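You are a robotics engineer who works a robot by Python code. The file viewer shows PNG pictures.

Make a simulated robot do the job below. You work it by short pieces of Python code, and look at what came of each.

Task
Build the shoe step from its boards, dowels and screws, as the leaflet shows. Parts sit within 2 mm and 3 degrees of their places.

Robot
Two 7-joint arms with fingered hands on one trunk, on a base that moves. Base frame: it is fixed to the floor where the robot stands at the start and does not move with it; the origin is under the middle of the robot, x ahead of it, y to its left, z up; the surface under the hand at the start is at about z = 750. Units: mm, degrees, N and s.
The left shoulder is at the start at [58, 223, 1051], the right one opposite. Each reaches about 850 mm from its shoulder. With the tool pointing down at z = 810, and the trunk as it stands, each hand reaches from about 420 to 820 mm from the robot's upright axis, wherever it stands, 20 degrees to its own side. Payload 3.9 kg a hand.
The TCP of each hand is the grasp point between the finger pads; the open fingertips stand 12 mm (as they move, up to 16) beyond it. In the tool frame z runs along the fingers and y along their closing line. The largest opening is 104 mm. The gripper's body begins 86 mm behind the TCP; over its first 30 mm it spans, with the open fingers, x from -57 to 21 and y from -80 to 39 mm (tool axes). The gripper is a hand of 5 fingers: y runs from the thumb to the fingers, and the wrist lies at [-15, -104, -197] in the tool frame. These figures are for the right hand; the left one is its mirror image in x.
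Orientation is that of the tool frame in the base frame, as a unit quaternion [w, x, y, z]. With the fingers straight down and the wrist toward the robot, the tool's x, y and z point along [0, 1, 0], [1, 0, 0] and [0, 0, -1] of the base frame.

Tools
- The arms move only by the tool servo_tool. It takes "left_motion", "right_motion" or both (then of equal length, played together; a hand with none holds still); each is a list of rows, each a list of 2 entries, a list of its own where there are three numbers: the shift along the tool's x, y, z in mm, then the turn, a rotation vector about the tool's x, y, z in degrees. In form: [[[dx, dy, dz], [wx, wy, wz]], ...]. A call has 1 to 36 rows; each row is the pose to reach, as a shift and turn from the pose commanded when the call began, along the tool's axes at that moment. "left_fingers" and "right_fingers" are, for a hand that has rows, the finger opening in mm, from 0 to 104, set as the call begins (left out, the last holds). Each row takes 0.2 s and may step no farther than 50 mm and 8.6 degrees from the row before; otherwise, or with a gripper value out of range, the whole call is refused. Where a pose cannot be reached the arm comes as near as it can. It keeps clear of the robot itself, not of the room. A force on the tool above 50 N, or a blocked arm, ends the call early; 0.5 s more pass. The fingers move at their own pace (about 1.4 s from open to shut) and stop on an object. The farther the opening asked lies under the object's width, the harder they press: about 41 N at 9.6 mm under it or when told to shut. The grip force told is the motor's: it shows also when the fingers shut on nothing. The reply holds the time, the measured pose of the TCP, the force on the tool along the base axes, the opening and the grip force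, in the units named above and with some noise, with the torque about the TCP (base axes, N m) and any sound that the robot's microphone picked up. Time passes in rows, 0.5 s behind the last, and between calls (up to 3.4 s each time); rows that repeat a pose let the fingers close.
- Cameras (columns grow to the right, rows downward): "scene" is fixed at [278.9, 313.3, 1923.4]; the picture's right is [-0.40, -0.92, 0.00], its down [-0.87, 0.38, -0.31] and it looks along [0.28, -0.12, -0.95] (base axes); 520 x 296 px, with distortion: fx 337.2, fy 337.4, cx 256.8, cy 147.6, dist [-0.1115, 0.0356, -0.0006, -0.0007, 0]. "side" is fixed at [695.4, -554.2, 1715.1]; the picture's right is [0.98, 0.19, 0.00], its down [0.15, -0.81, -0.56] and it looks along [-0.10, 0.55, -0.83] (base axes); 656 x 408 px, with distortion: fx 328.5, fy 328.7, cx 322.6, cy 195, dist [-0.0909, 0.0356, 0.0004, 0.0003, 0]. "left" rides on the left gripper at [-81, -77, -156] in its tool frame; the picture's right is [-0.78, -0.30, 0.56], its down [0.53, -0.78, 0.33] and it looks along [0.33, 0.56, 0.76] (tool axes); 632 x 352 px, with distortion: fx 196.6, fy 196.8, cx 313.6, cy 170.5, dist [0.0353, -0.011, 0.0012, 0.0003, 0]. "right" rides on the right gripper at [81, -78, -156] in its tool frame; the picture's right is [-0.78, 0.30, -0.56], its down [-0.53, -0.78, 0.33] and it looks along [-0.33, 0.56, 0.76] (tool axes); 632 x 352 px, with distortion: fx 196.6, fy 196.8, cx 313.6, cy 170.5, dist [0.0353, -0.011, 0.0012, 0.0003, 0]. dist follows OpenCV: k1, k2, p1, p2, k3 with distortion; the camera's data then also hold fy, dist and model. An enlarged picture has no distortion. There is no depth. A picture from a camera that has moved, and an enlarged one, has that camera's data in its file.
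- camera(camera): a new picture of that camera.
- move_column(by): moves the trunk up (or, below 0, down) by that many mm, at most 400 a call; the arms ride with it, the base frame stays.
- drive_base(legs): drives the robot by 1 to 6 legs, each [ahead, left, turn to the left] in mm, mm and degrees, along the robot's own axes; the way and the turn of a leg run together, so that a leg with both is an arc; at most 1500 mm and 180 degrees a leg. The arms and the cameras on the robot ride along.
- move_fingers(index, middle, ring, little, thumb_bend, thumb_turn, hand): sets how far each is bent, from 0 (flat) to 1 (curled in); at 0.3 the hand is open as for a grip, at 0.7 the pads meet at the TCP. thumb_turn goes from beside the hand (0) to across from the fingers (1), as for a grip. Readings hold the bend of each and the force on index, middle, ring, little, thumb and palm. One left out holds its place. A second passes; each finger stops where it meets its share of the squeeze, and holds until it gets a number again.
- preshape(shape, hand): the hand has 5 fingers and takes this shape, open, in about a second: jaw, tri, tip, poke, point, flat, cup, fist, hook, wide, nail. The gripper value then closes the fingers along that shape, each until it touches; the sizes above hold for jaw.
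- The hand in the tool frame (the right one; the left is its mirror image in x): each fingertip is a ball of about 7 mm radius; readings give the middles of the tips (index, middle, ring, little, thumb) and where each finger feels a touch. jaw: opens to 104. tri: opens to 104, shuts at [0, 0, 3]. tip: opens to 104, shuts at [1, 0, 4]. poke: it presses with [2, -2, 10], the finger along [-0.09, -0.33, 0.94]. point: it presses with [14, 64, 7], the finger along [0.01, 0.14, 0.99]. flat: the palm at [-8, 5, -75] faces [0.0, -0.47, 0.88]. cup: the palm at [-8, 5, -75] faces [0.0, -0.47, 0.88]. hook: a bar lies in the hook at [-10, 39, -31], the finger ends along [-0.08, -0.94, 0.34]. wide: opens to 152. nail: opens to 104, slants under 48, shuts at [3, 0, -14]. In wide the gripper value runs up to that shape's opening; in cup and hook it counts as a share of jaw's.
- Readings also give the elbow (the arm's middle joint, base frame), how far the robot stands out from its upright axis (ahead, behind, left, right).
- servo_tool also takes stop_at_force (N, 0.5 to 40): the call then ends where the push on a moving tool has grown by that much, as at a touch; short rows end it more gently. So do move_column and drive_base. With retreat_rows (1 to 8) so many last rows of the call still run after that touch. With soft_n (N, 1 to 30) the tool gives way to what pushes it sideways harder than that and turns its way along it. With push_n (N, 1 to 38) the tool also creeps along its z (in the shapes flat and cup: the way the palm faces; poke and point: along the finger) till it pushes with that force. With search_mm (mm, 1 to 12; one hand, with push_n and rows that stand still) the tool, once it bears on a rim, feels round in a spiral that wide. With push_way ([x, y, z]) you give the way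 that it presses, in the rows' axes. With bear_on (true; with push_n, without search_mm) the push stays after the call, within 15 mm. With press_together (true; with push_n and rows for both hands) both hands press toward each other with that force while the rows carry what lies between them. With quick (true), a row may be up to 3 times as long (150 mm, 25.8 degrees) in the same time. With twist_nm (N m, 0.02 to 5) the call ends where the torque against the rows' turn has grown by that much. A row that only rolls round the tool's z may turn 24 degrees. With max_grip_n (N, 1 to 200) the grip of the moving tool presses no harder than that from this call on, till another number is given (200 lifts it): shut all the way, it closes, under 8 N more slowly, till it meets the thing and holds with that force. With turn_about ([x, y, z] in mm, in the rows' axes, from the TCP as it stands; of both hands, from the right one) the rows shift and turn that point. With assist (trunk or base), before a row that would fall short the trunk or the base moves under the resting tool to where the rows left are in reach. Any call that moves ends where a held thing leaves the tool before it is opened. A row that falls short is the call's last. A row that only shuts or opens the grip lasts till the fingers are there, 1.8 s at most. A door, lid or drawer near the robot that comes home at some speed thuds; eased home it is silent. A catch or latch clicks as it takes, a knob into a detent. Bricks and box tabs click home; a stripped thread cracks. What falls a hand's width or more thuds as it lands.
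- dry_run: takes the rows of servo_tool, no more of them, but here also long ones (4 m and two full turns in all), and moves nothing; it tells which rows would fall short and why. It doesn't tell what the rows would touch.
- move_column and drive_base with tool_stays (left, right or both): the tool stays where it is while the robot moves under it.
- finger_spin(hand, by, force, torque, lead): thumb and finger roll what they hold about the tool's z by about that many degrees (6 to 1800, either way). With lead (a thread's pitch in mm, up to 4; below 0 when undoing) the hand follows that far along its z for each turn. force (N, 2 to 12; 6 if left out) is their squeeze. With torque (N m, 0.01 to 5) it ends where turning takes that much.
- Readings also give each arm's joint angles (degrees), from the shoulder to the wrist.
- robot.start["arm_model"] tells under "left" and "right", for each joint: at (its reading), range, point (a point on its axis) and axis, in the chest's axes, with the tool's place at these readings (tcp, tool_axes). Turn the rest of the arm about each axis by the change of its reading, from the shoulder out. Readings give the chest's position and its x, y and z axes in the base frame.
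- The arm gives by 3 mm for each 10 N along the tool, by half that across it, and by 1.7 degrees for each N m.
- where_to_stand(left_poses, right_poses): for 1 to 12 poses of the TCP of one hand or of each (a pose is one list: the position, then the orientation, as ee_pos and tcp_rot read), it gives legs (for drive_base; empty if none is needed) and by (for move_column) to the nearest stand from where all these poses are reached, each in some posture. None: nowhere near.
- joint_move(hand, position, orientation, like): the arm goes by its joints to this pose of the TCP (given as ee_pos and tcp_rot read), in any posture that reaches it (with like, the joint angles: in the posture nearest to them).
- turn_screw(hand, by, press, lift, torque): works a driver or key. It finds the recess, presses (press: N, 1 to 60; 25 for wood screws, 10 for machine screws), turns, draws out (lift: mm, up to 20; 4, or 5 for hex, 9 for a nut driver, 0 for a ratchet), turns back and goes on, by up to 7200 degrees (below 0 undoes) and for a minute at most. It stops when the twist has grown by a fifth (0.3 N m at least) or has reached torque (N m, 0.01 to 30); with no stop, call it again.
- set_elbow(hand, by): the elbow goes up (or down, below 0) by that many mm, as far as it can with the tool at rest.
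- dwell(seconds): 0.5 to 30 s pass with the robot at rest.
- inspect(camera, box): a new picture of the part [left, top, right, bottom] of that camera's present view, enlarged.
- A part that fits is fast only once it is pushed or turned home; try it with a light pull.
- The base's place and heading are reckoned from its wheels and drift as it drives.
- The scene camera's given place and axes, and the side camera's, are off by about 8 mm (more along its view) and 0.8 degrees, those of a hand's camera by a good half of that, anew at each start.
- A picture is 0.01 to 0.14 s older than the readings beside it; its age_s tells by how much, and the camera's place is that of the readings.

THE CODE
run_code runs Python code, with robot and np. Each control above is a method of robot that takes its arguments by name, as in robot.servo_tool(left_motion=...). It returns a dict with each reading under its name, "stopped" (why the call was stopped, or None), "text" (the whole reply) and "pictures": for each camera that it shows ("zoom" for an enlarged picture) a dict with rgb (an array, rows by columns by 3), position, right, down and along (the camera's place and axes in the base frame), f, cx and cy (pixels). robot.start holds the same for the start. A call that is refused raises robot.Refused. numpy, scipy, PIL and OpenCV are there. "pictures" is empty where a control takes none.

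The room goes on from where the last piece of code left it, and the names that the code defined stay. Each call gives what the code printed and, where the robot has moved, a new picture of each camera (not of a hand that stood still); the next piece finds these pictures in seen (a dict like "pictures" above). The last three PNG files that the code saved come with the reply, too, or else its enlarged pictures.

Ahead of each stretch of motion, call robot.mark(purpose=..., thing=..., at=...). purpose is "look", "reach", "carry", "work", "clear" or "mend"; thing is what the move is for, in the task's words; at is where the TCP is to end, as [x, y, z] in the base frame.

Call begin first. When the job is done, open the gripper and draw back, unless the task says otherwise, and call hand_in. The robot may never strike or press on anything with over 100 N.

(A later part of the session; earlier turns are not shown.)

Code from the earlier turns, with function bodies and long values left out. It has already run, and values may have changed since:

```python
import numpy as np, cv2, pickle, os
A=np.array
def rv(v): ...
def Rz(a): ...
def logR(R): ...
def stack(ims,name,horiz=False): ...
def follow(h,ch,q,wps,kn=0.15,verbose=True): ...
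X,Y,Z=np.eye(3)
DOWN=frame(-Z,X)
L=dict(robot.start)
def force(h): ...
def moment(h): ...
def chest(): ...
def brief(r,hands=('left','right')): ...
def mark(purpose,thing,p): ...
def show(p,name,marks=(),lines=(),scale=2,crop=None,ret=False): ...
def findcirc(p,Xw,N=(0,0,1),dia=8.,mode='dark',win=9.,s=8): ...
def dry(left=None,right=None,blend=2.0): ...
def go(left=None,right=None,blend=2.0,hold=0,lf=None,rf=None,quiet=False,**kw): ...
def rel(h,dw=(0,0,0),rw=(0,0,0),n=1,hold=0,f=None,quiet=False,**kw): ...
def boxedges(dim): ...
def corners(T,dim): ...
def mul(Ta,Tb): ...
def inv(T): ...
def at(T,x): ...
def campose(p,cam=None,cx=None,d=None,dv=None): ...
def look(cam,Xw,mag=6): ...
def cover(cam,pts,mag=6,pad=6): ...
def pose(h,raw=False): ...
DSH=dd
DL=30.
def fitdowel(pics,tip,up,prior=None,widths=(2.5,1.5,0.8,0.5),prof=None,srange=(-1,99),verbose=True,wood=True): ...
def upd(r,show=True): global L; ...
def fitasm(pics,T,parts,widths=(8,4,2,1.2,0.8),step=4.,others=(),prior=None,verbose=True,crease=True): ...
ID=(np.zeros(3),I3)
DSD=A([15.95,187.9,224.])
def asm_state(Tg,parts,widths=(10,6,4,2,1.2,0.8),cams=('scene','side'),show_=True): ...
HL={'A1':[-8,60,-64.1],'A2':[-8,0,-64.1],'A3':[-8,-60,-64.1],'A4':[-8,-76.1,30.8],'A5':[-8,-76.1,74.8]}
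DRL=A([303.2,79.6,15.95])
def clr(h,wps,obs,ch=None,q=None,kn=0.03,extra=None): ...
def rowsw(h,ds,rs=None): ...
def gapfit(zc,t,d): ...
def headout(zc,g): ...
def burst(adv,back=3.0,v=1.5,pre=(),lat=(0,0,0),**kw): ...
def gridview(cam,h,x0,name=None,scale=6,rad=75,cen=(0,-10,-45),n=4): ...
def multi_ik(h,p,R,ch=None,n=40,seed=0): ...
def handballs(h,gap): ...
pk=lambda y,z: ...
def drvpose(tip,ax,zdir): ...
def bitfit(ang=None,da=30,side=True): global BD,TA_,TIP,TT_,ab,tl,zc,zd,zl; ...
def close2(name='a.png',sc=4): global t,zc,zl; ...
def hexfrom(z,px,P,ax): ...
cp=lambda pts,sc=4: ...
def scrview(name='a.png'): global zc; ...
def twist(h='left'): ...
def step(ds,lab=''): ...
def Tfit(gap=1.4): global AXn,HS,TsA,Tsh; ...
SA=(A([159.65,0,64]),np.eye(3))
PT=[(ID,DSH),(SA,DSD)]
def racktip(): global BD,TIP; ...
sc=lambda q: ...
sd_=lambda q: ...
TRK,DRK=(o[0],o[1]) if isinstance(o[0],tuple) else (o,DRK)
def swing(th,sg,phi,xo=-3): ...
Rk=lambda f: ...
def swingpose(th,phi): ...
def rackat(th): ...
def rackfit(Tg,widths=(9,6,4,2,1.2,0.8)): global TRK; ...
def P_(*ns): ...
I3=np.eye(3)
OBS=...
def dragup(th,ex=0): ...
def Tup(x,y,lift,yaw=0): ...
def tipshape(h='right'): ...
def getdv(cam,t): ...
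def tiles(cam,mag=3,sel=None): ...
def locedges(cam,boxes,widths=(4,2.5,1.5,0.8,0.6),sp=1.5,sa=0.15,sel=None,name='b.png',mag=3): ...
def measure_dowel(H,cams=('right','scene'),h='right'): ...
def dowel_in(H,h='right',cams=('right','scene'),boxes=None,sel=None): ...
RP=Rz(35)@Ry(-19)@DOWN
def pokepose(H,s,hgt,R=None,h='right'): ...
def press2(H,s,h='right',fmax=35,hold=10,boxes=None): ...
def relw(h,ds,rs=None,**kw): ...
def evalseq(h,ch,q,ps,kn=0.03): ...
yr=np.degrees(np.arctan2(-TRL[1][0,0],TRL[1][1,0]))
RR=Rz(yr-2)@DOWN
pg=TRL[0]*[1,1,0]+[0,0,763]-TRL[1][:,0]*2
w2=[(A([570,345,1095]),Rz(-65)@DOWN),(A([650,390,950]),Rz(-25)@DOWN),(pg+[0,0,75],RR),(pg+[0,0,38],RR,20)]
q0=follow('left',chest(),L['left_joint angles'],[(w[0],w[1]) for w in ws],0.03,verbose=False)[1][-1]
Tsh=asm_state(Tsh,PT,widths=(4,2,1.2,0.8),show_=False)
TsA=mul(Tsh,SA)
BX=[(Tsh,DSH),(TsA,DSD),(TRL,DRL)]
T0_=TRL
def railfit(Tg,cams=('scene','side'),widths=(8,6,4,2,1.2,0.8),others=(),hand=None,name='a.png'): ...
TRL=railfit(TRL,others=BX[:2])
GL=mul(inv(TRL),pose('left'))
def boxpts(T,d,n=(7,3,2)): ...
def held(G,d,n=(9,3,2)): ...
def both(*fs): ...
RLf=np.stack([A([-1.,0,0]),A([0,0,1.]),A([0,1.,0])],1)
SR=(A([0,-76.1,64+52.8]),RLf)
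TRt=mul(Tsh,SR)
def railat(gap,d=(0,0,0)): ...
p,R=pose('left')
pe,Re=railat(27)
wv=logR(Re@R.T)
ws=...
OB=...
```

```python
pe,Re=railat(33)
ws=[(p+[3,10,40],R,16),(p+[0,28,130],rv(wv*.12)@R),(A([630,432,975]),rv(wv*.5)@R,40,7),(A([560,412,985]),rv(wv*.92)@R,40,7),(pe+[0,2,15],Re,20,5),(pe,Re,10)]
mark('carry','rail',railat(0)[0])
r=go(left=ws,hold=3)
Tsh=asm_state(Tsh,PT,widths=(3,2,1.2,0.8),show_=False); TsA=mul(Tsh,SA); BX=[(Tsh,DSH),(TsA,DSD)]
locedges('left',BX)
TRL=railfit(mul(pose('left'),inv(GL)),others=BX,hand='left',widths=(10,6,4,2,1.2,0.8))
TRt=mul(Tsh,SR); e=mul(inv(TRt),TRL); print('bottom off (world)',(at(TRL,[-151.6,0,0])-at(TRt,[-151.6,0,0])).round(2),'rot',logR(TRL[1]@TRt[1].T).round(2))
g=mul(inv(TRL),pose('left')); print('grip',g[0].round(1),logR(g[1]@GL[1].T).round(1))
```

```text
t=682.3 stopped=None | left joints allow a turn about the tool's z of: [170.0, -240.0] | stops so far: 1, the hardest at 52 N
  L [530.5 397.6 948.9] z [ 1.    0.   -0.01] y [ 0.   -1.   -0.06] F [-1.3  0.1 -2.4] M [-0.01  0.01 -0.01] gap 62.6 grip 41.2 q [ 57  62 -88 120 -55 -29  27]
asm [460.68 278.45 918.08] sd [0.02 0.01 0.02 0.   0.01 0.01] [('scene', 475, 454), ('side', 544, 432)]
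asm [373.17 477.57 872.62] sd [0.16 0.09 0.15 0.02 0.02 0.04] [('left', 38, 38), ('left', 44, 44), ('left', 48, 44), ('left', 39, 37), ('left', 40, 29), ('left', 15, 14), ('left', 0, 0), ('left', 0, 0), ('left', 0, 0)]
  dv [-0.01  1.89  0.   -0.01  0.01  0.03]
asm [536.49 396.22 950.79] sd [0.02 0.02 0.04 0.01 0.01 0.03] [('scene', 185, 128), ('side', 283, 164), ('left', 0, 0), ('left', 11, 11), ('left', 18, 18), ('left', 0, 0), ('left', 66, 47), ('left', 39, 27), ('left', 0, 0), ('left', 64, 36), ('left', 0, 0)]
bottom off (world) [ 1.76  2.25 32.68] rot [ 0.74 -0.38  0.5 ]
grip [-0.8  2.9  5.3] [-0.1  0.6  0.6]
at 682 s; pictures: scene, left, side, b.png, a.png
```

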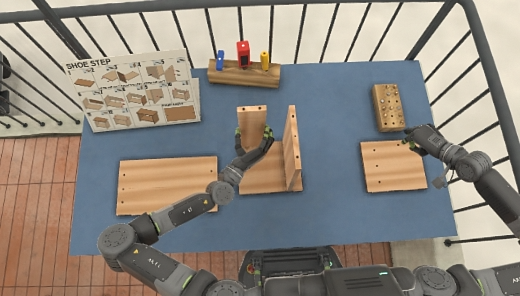

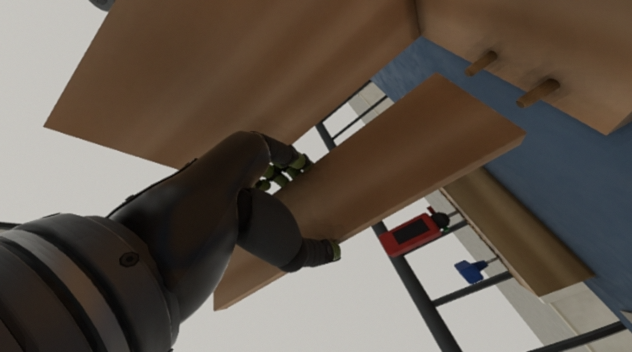

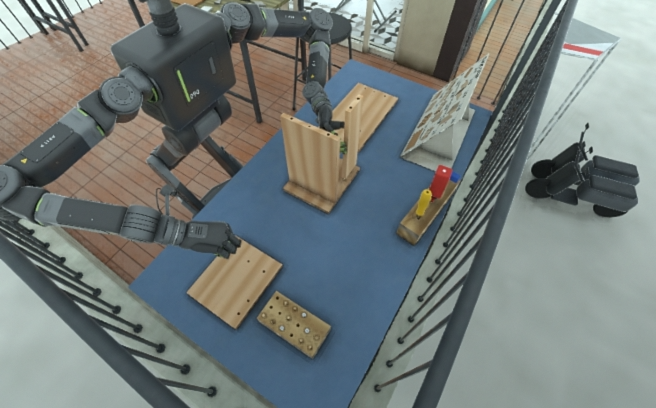

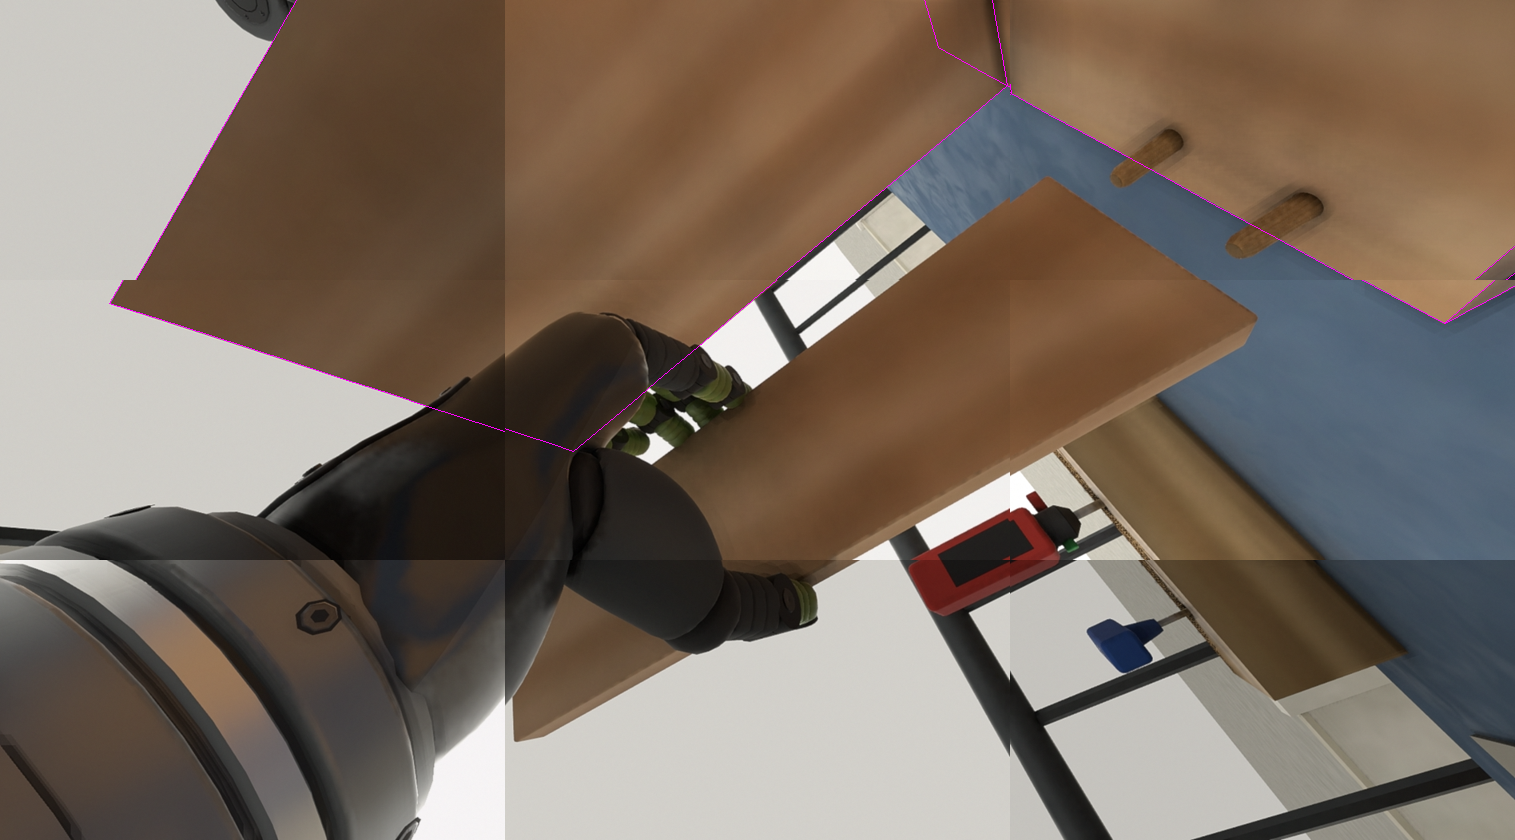

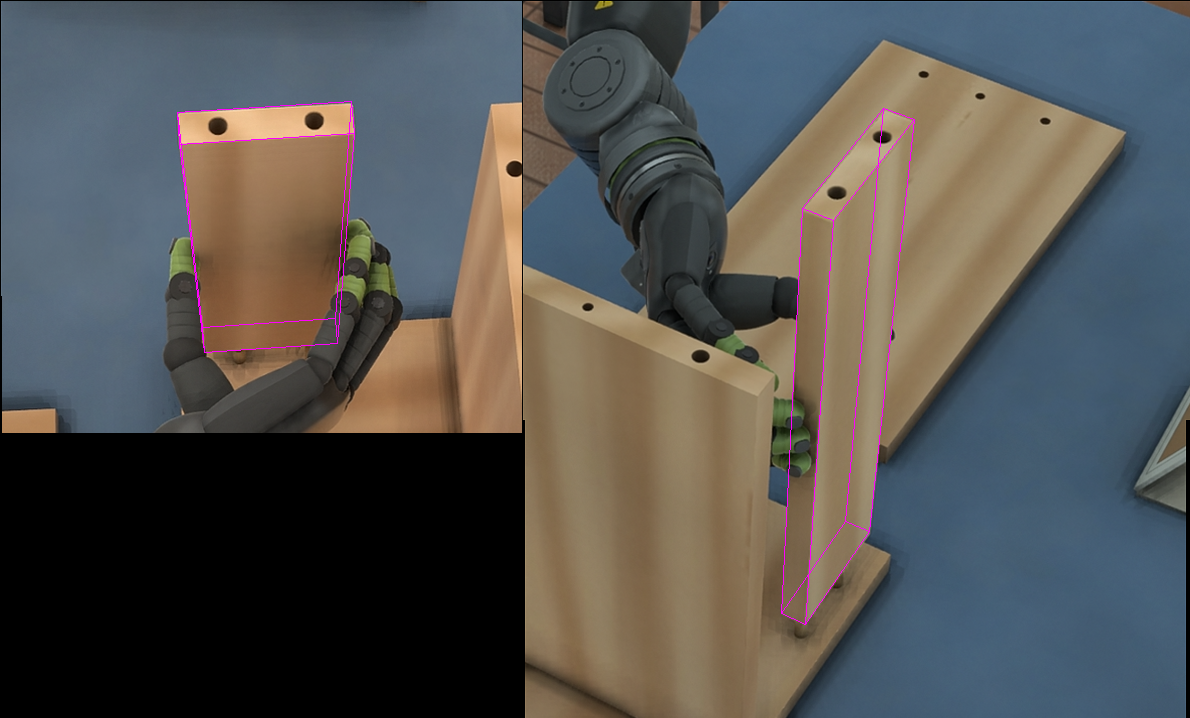

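```python
HA={k_:at(TsA,HL[k_]) for k_ in ('A4','A5')}
for sg in (-1,1):
    g=at(TRL,[151.6,22*sg,0])
    print('top hole',sg,[ (lambda f:None if f is None else (at(inv(TRL),f[1]).round(2),round(f[2],1)))(findcirc(look(c,g,6),g,dia=8.1,win=7)) for c in ('scene','side')])
zs=[]
for k_,H in HA.items():
    z=look('left',H+[0,0,10],6); zs.append(z)
    Td=fitdowel([z],H-[0,0,12.2],Z,prior=lambda t:np.concatenate([(t[0]-H)[[0]]/0.2,t[1][:2,2]/0.005]),srange=(14,99),verbose=False); print(k_,'dowel top - hole',(at(Td,[0,0,DL])-H).round(2))
GL=mul(inv(TRL),pose('left'))
w=railat(21.5); print((w[0]-pose('left')[0]).round(1))
r=go(left=[w+(5,1)],blend=1,hold=2)
def railstate(Tg=None,name='a.png'):
    global TRL,TRt,Tsh,TsA,BX
    Tsh=asm_state(Tsh,PT,widths=(3,2,1.2,0.8),show_=False); TsA=mul(Tsh,SA); BX=[(Tsh,DSH),(TsA,DSD)]
    locedges('left',BX,name=None,widths=(3,2,1.2,0.8,0.6))
    TRL=railfit(Tg or mul(pose('left'),inv(GL)),others=BX,hand='left',widths=(5,3,2,1.2,0.8),name=None); TRt=mul(Tsh,SR)
    b=at(TRL,[-151.6,0,0])-at(TRt,[-151.6,0,0]); ro=logR(TRL[1]@TRt[1].T); print('bottom off',b.round(2),'rot',ro.round(2),'F',force('left').round(1),'M',moment('left').round(2))
    c=at(TRt,[-151.6+max(b[2],0)/2,0,0]); ims=[]
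    for cam,mg in (('left',4),('side',6)):
        z=look(cam,c,mg); t,R=campose(z); rr=int(60*z['f']/((c-t)@R[:,2])); ims.append(show(z,None,lines=[[at(TRL,a),at(TRL,b_)] for a,b_,_,_ in boxedges(DRL)] if False else [],crop=(c,rr),scale=350/rr))
    stack(ims,name,True); return b,ro
b,ro=railstate()
```

```text
top hole -1 [(array([151.6 , -22.03,   0.25]), np.float64(8.7)), (array([151.61, -22.72,  -0.27]), np.float64(8.8))]
top hole 1 [(array([151.6 ,  21.95,  -0.01]), np.float64(8.8)), (array([151.6 ,  21.31,  -0.73]), np.float64(8.7))]
A4 dowel top - hole [ 0.04  0.28 18.99]
A5 dowel top - hole [ 0.07  0.3  19.  ]
[ -0.7  -0.2 -11.2]
t=683.5 stopped=None | left joints allow a turn about the tool's z of: [170.0, -240.0] | stops so far: 1, the hardest at 52 N
  L [529.8 397.5 939. ] z [ 1.   -0.01 -0.01] y [-0.01 -1.   -0.05] F [ 0.6  0.1 -2.1] M [0.02 0.02 0.03] gap 62.6 grip 41.0 q [ 55  61 -86 118 -60 -28  31]
asm [460.68 278.45 918.07] sd [0.01 0.01 0.02 0.   0.01 0.01] [('scene', 476, 458), ('side', 543, 428)]
asm [372.47 478.39 862.02] sd [0.15 0.09 0.13 0.01 0.02 0.04] [('left', 39, 39), ('left', 41, 41), ('left', 37, 36), ('left', 40, 39), ('left', 40, 26), ('left', 27, 26), ('left', 0, 0), ('left', 0, 0), ('left', 0, 0)]
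  dv [ 0.24  1.28  0.87 -0.01 -0.01  0.09]
asm [536.48 394.88 940.55] sd [0.02 0.02 0.05 0.01 0.01 0.03] [('scene', 181, 127), ('side', 282, 167), ('left', 0, 0), ('left', 11, 11), ('left', 18, 18), ('left', 0, 0), ('left', 65, 43), ('left', 39, 23), ('left', 0, 0), ('left', 64, 33), ('left', 0, 0)]
bottom off [ 1.55 -1.94 22.44] rot [-0.34 -0.3   0.03] F [ 0.6  0.1 -2.1] M [0.02 0.02 0.03]
at 684 s; pictures: scene, left, side, a.png
```

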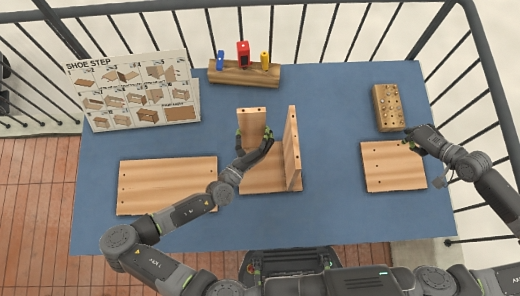

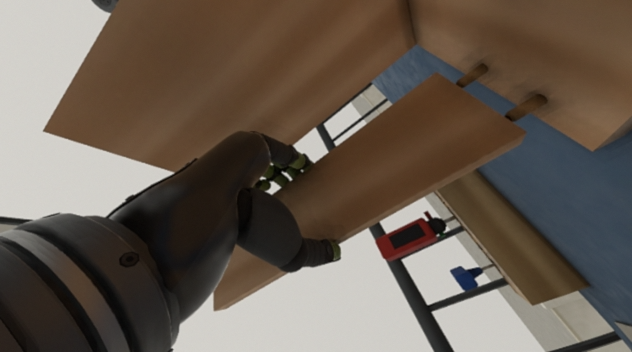

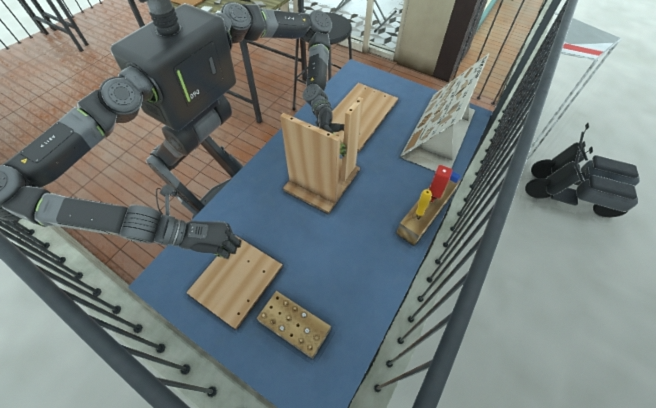

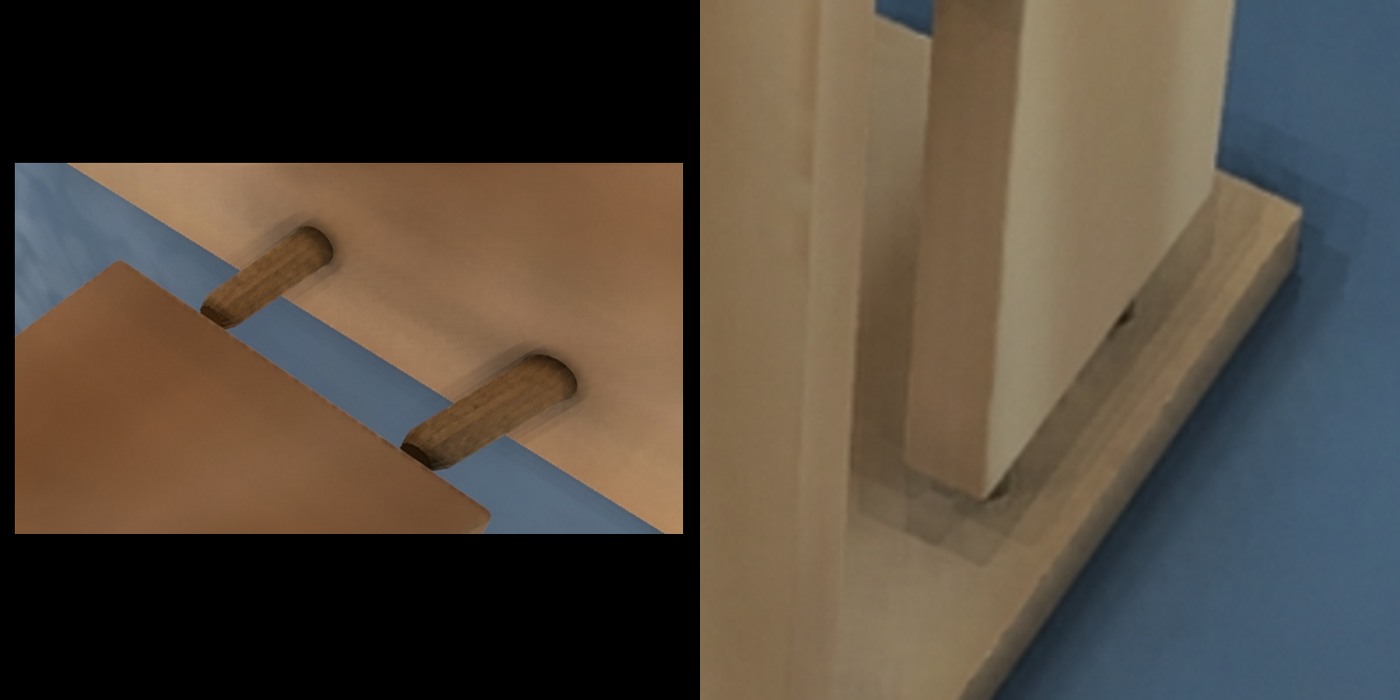

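```python
r=rel('left',[-1.6,2.0,-1.5],n=1,hold=2,quiet=True)
b,ro=railstate()
```

```text
asm [460.67 278.45 918.08] sd [0.01 0.01 0.02 0.   0.01 0.01] [('scene', 472, 454), ('side', 543, 435)]
asm [371.59 480.48 860.  ] sd [0.15 0.09 0.13 0.01 0.02 0.04] [('left', 40, 40), ('left', 42, 42), ('left', 39, 37), ('left', 41, 39), ('left', 44, 32), ('left', 32, 31), ('left', 0, 0), ('left', 0, 0), ('left', 0, 0)]
  dv [-0.37  1.11  0.37 -0.03 -0.09  0.04]
asm [533.84 396.67 939.09] sd [0.02 0.02 0.05 0.01 0.01 0.03] [('scene', 183, 123), ('side', 284, 162), ('left', 0, 0), ('left', 11, 11), ('left', 18, 18), ('left', 0, 0), ('left', 63, 40), ('left', 38, 22), ('left', 0, 0), ('left', 69, 34), ('left', 0, 0)]
bottom off [-1.85 -0.1  20.96] rot [-0.32 -0.01  0.02] F [-0.3 -0.3 -3.2] M [ 0.04  0.01 -0.02]
at 684 s; pictures: scene, side, a.png
```

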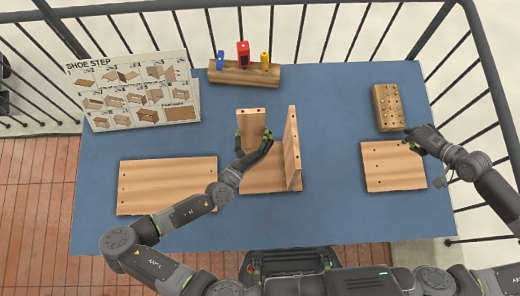

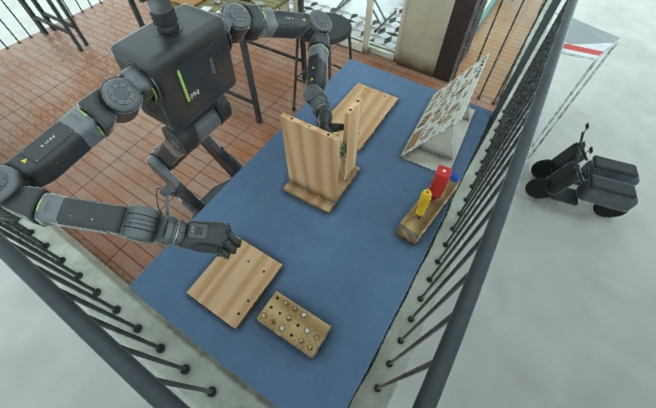

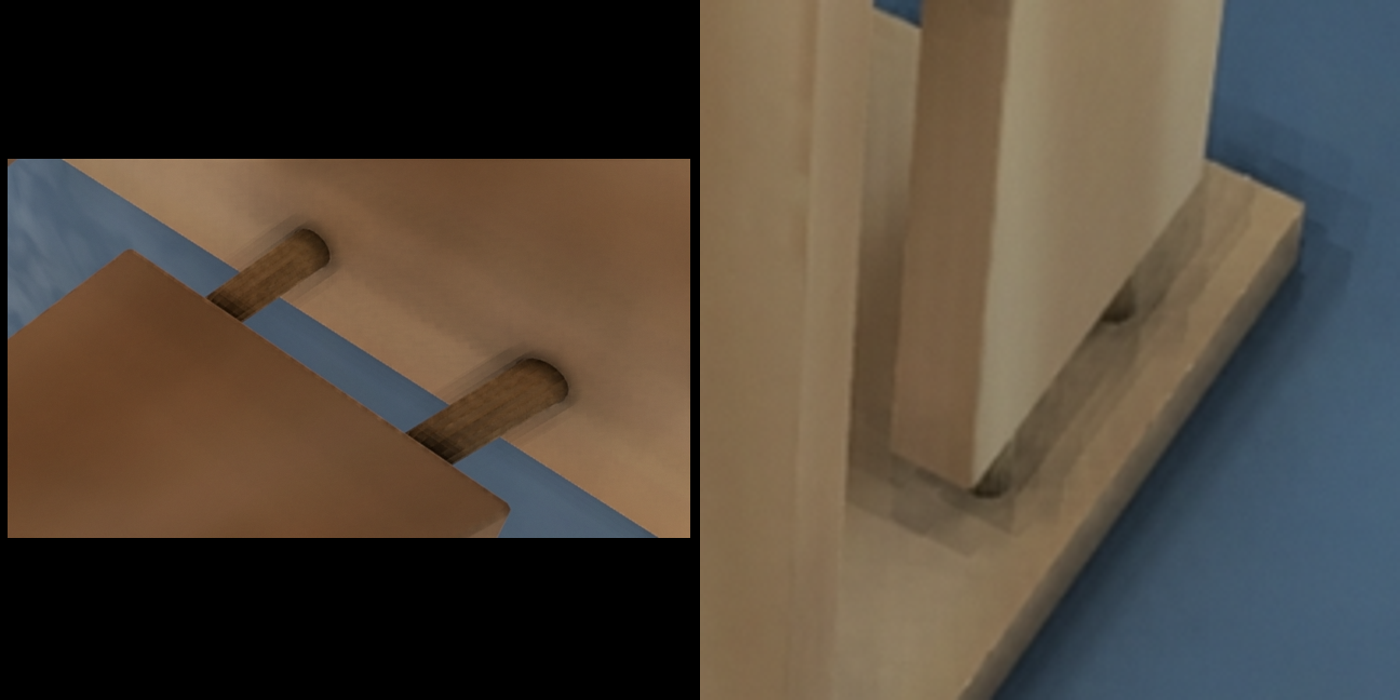

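```python
mark('work','rail',railat(0)[0])
r=relw('left',[(1.1,0.3,-1),(1.2,0.3,-3.5),(1.2,0.3,-6),(1.2,0.3,-9),(1.2,0.3,-12),(1.2,0.3,-15),(1.2,0.3,-18)],stop_at_force=8)
b,ro=railstate()
```

```text
t=686.0 stopped=stopped in row 6 (left hand): the force on the tool changed by as much as was asked; the commanded pose now lies on the row's line, as far along as the tool got | left joints allow a turn about the tool's z of: [170.0, -240.0] | stops so far: 1, the hardest at 52 N | stopped in row 6 (left hand): the force on the tool changed by as much as was asked; the commanded pose now lies on the row's line, as far along as the tool got
  L [529.6 397.8 931.5] z [ 1.    0.   -0.01] y [-0.   -1.   -0.04] F [-0.5 -2.3 -1.2] M [-0.07  0.04  0.07] gap 62.6 grip 40.7 q [ 53  61 -86 117 -63 -28  33]
asm [460.69 278.45 918.09] sd [0.02 0.01 0.02 0.   0.01 0.01] [('scene', 473, 454), ('side', 545, 427)]
asm [372.19 476.29 854.4 ] sd [0.16 0.08 0.13 0.01 0.02 0.04] [('left', 39, 39), ('left', 43, 43), ('left', 37, 33), ('left', 43, 41), ('left', 37, 28), ('left', 40, 36), ('left', 0, 0), ('left', 0, 0), ('left', 0, 0)]
  dv [ 1.23  1.66 -0.16 -0.05 -0.08  0.13]
asm [535.79 396.37 933.43] sd [0.02 0.02 0.05 0.01 0.01 0.03] [('scene', 181, 124), ('side', 285, 162), ('left', 0, 0), ('left', 11, 11), ('left', 18, 18), ('left', 0, 0), ('left', 63, 50), ('left', 39, 28), ('left', 0, 0), ('left', 71, 40), ('left', 0, 0)]
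bottom off [-0.    0.37 15.29] rot [-0.01  0.04  0.48] F [-0.5 -2.3 -1.2] M [-0.07  0.04  0.07]
at 686 s; pictures: scene, left, side, a.png
```

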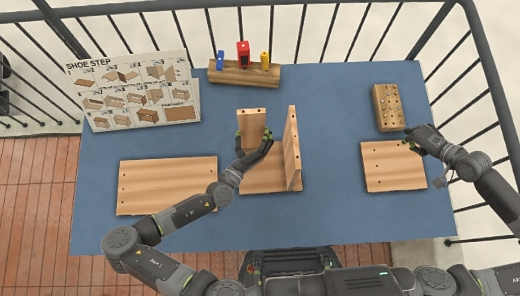

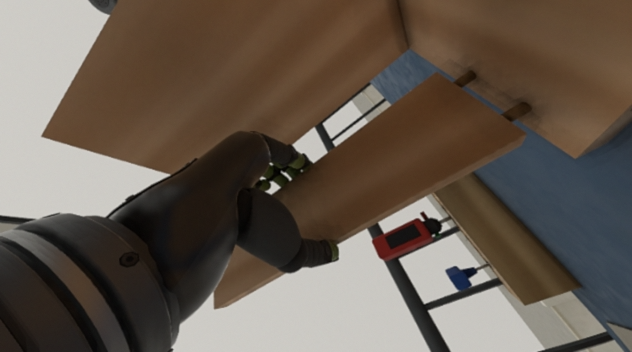

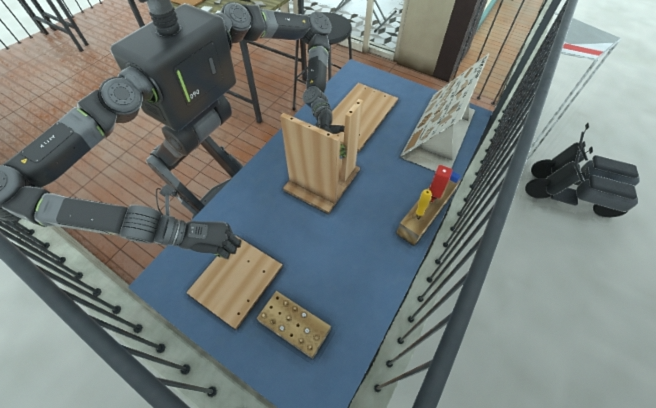

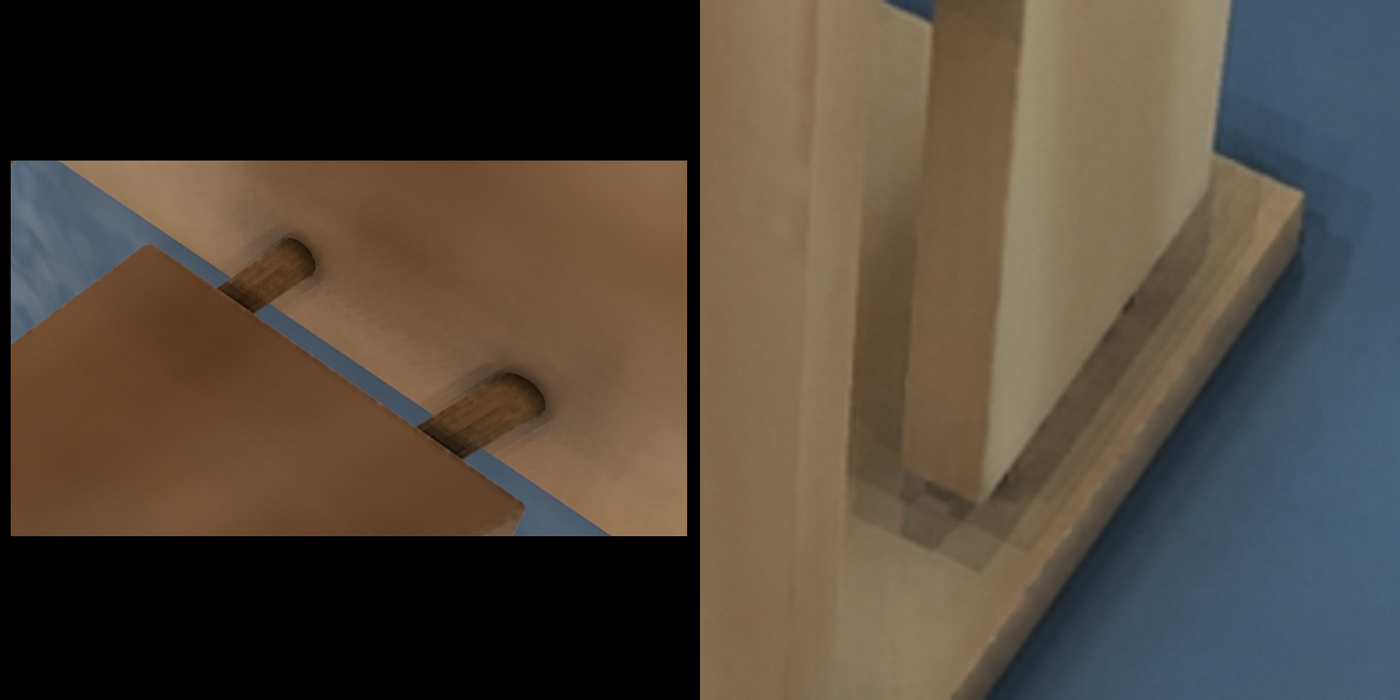

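```python
topc=at(TRL,[151.6,0,0]); print(topc)
ftn=A(L['right_fingertips'][0]); 
wt=(topc+[0.5,0,7+12]-RP@ftn,RP)
ws=[(A([470,60,1090]),RP),(A([490,230,1140]),RP),(wt[0]+[-8,-25,22],RP),wt+(14,)]
OB={'shelf':(Tsh,DSH),'rail':(TRL,DRL)}
clr('right',ws,OB,extra=tipshape())
mark('reach','rail',wt[0])
r=go(right=ws,hold=2)
locedges('right',BX+[(TRL,DRL)]); print(pose('right')[0]-pose('right',True)[0]); print((at(pose('right'),L['right_fingertips'][0])-topc).round(1))
```

```text
[ 535.82  396.4  1085.03]
  err 0.0 marg 18 {'shelf': 48, 'rail': 4} rail 76 end [ 92   6 -72  92  47 -70  50]
t=690.5 stopped=None | right joints allow a turn about the tool's z of: [100.0, -110.0] | stops so far: 1, the hardest at 52 N
  R [ 538.1  392.9 1105.8] z [ 0.27  0.18 -0.95] y [0.78 0.54 0.33] F [-0.6  1.4 -0.4] M [-0.01  0.04  0.01] gap 0.1 grip 0.1 q [ 88   5 -67  92  45 -74  47]
asm [ 395.46  399.62 1221.16] sd [0.08 0.11 0.09 0.01 0.01 0.03] [('right', 0, 0), ('right', 0, 0), ('right', 0, 0), ('right', 0, 0), ('right', 71, 59), ('right', 0, 0), ('right', 84, 58), ('right', 239, 182), ('right', 0, 0)]
  dv [ 3.33  1.51  0.49  0.31 -0.78 -0.22]
[ 0.91 -0.81 -0.07]
[ 3.  -2.1 18.4]
at 690 s; pictures: scene, right, side, b.png
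```

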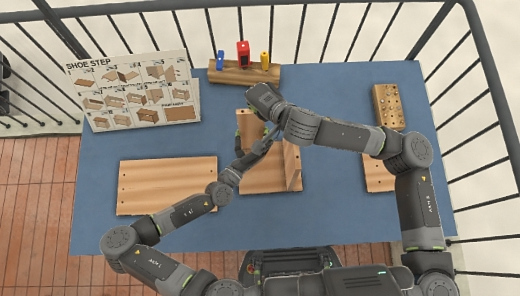

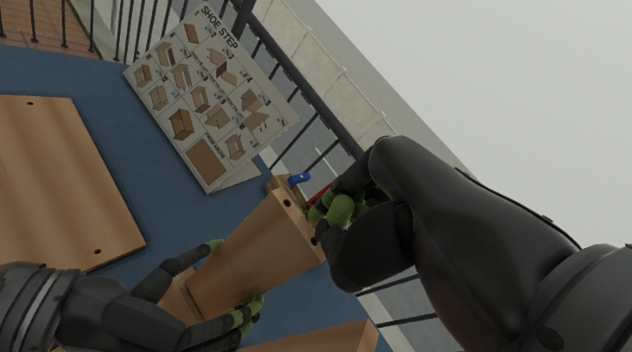

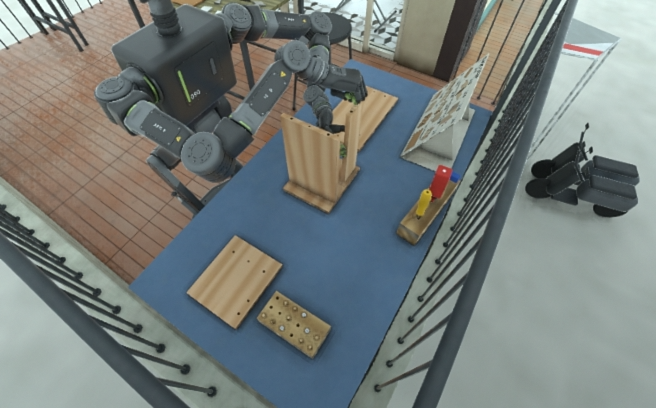

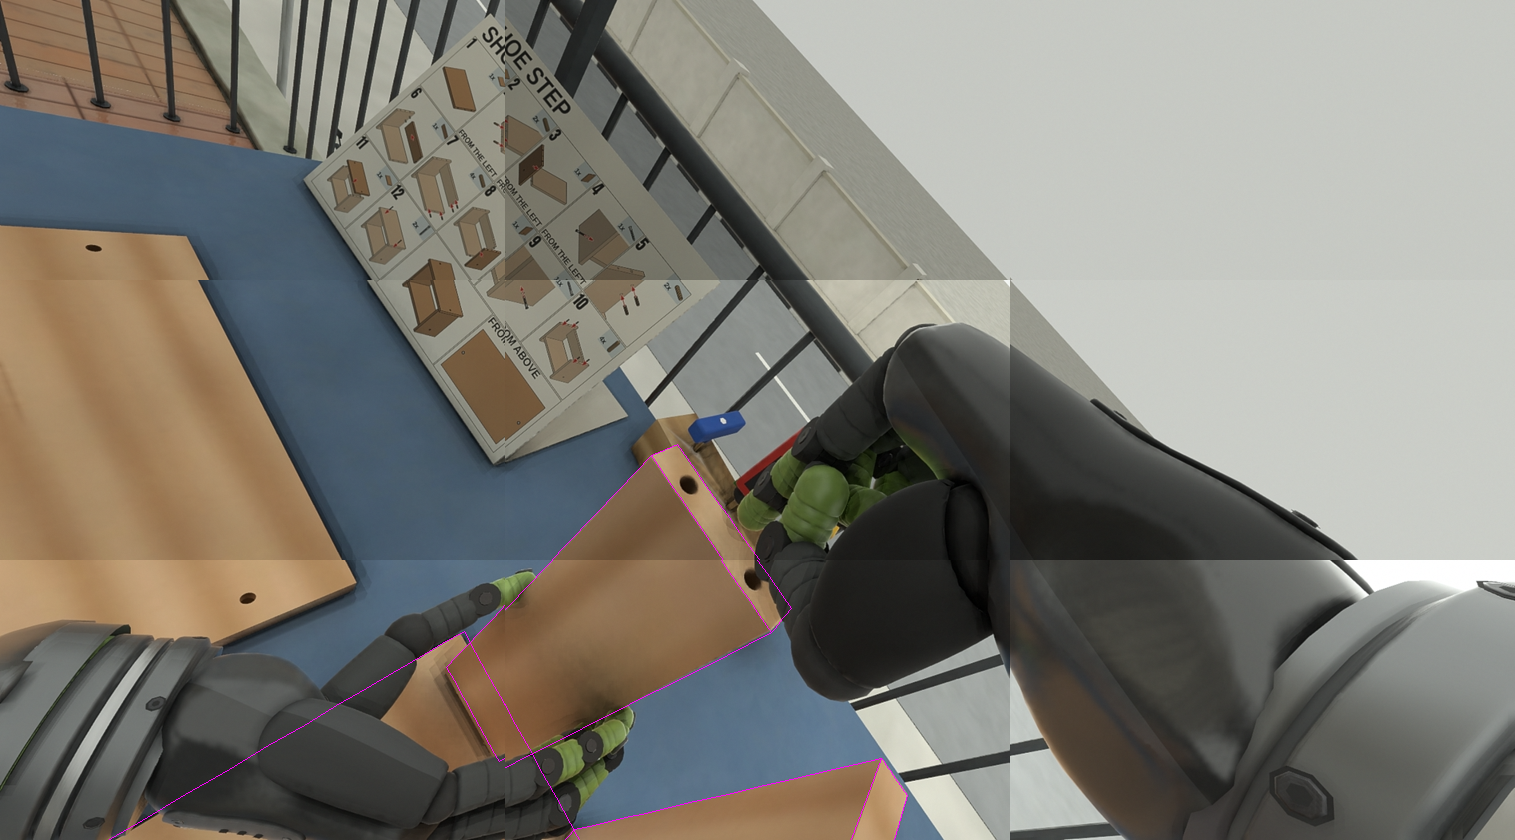

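```python
def rel2w(dl,dr,rl=None,rr=None,**kw):
    r=upd(robot.servo_tool(left_motion=rowsw('left',dl,rl),right_motion=rowsw('right',dr,rr),**kw),False); brief(r); return r
mark('work','rail',topc)
dr=[(-2,1.5,-5),(-2.5,2,-10)]+[(-2.5,2,-10-3*i) for i in range(1,8)]+[(-2.5,2,-31)]
dl=[(0,0,0),(0,-0.5,-2)]+[(0,-1,-2-2*i) for i in range(1,8)]+[(0,-1,-16)]
r=rel2w(dl,dr)
b,ro=railstate((TRL[0]-[0,0,6],TRL[1]))
print((at(pose('right'),L['right_fingertips'][0])-at(TRL,[151.6,0,0])).round(1))
```

```text
t=692.9 stopped=None | left joints allow a turn about the tool's z of: [170.0, -230.0] | right joints allow a turn about the tool's z of: [100.0, -120.0] | stops so far: 1, the hardest at 52 N
  L [530.9 398.6 923.2] z [ 1.   -0.01  0.  ] y [-0.01 -1.   -0.04] F [-0.2  0.2 13.1] M [-0.35  0.04 -0.01] gap 63.1 grip 41.0 q [ 51  60 -85 116 -67 -28  36]
  R [ 532.6  395.9 1085.9] z [ 0.28  0.2  -0.94] y [0.77 0.54 0.34] F [-0.6 -1.2 17.6] M [ 0.13 -0.07 -0.04] gap 0.1 grip 0.1 q [ 86   6 -68  94  41 -72  49]
asm [460.71 278.46 918.14] sd [0.02 0.02 0.03 0.01 0.01 0.01] [('scene', 353, 324), ('side', 542, 427)]
asm [377.33 478.84 841.79] sd [0.25 0.13 0.19 0.02 0.03 0.06] [('left', 39, 31), ('left', 44, 36), ('left', 34, 28), ('left', 44, 38), ('left', 45, 30), ('left', 47, 33), ('left', 0, 0), ('left', 0, 0), ('left', 0, 0)]
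  dv [-3.07  1.41 -0.67 -0.23  0.3   0.28]
asm [535.68 396.39 929.51] sd [0.03 0.02 0.07 0.01 0.01 0.04] [('scene', 140, 83), ('side', 267, 146), ('left', 0, 0), ('left', 10, 10), ('left', 16, 14), ('left', 0, 0), ('left', 65, 54), ('left', 38, 22), ('left', 0, 0), ('left', 69, 12), ('left', 0, 0)]
bottom off [ 0.1   0.31 11.35] rot [-0.05 -0.05  0.29] F [-0.2  0.2 13.1] M [-0.35  0.04 -0.01]
[-3.   1.6  2.4]
at 693 s; pictures: scene, right, left, side, a.png
```

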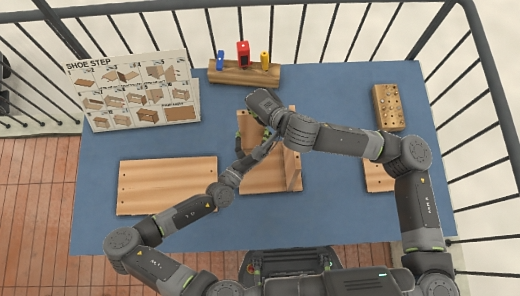

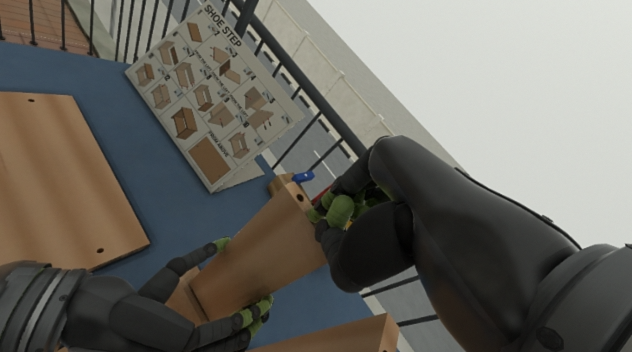

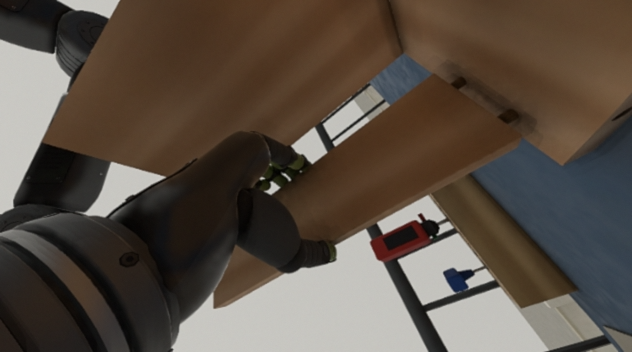

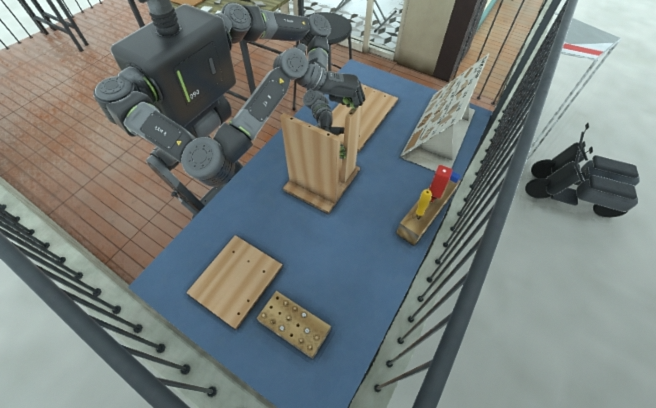

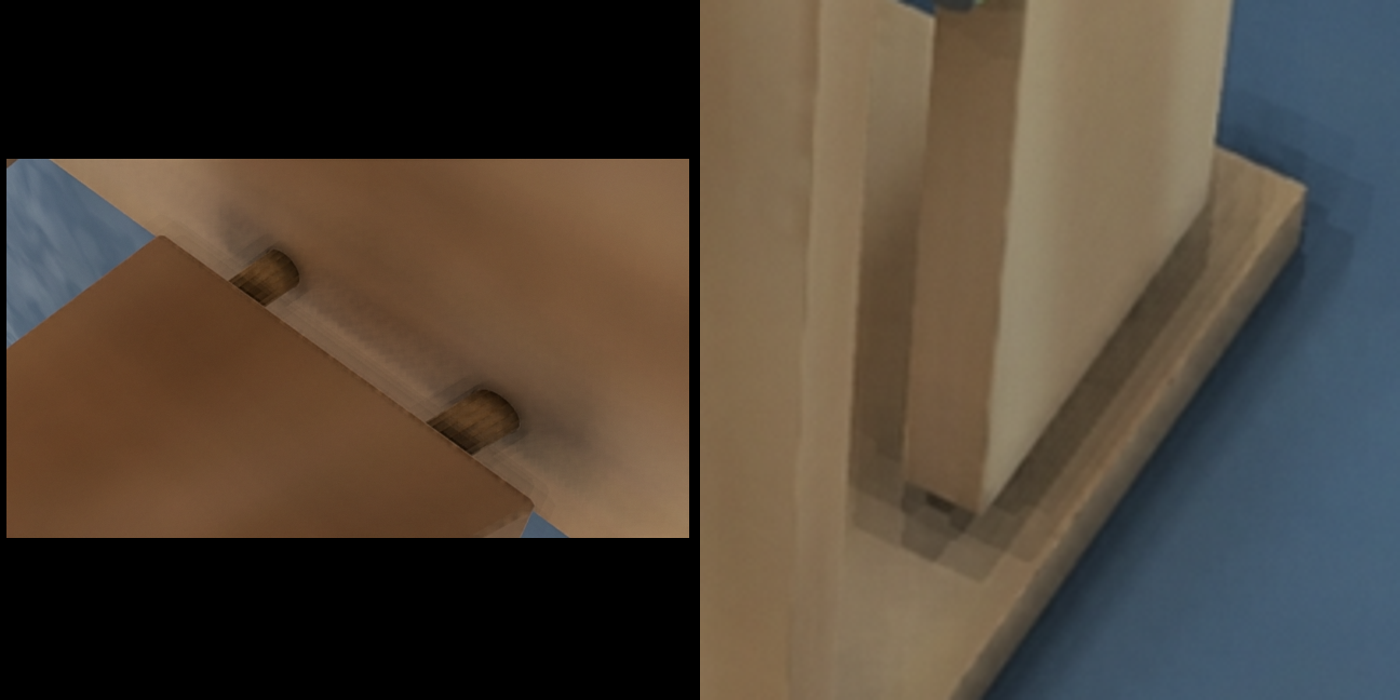

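```python
def topview(name='b.png'):
    c=at(TRL,[151.6,0,0]); ims=[]
    for cam,mg in (('right',5),('side',6),('scene',6)):
        z=look(cam,c,mg); t,R=campose(z); rr=int(32*z['f']/((c-t)@R[:,2])); ims.append(show(z,None,crop=(c,rr),scale=250/rr))
    stack(ims,name,True)
topview('c.png')
dr=[(0.3*min(i,4),0,-2.6*i) for i in range(1,7)]; dl=[(0,0,-1.6*i) for i in range(1,7)]
r=rel2w(dl+dl[-1:],dr+dr[-1:])
b,ro=railstate((TRL[0]-[0,0,4],TRL[1])); topview()
print(L['left_finger forces'],L['right_touch'])
```

```text
t=694.9 stopped=None | left joints allow a turn about the tool's z of: [170.0, -230.0] | right joints allow a turn about the tool's z of: [100.0, -120.0] | stops so far: 1, the hardest at 52 N
  L [530.  399.5 916.5] z [ 1.   -0.    0.01] y [-0.   -1.   -0.04] F [ 1.1  3.2 17.7] M [-0.41  0.06 -0.06] gap 62.5 grip 40.8 q [ 50  59 -84 115 -69 -28  38]
  R [ 533.4  395.1 1082.1] z [ 0.29  0.21 -0.93] y [0.76 0.54 0.36] F [-2.9 -3.9 33.7] M [ 0.25 -0.11  0.01] gap 0.1 grip 0.0 q [ 84   6 -69  95  40 -71  50]
asm [460.76 278.5  918.12] sd [0.02 0.01 0.03 0.   0.01 0.01] [('scene', 354, 318), ('side', 544, 434)]
asm [374.53 479.74 835.13] sd [0.2  0.1  0.14 0.02 0.02 0.05] [('left', 39, 38), ('left', 46, 46), ('left', 12, 12), ('left', 46, 45), ('left', 36, 28), ('left', 47, 41), ('left', 0, 0), ('left', 0, 0), ('left', 0, 0)]
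  dv [-0.66  1.07  0.89 -0.17  0.03  0.03]
asm [536.08 396.93 923.99] sd [0.02 0.02 0.05 0.01 0.01 0.03] [('scene', 143, 77), ('side', 269, 157), ('left', 0, 0), ('left', 11, 11), ('left', 16, 16), ('left', 0, 0), ('left', 64, 46), ('left', 38, 21), ('left', 0, 0), ('left', 68, 32), ('left', 0, 0)]
bottom off [-0.3   0.7   5.89] rot [-0.1   0.21  0.52] F [ 1.1  3.2 17.7] M [-0.41  0.06 -0.06]
[18.8, 13.2, 5.3, 0.0, 40.6, 0.1] [[4.0, 4.3, 10.2], None, None, None, None]
at 695 s; pictures: scene, right, left, side, c.png, a.png, b.png
```

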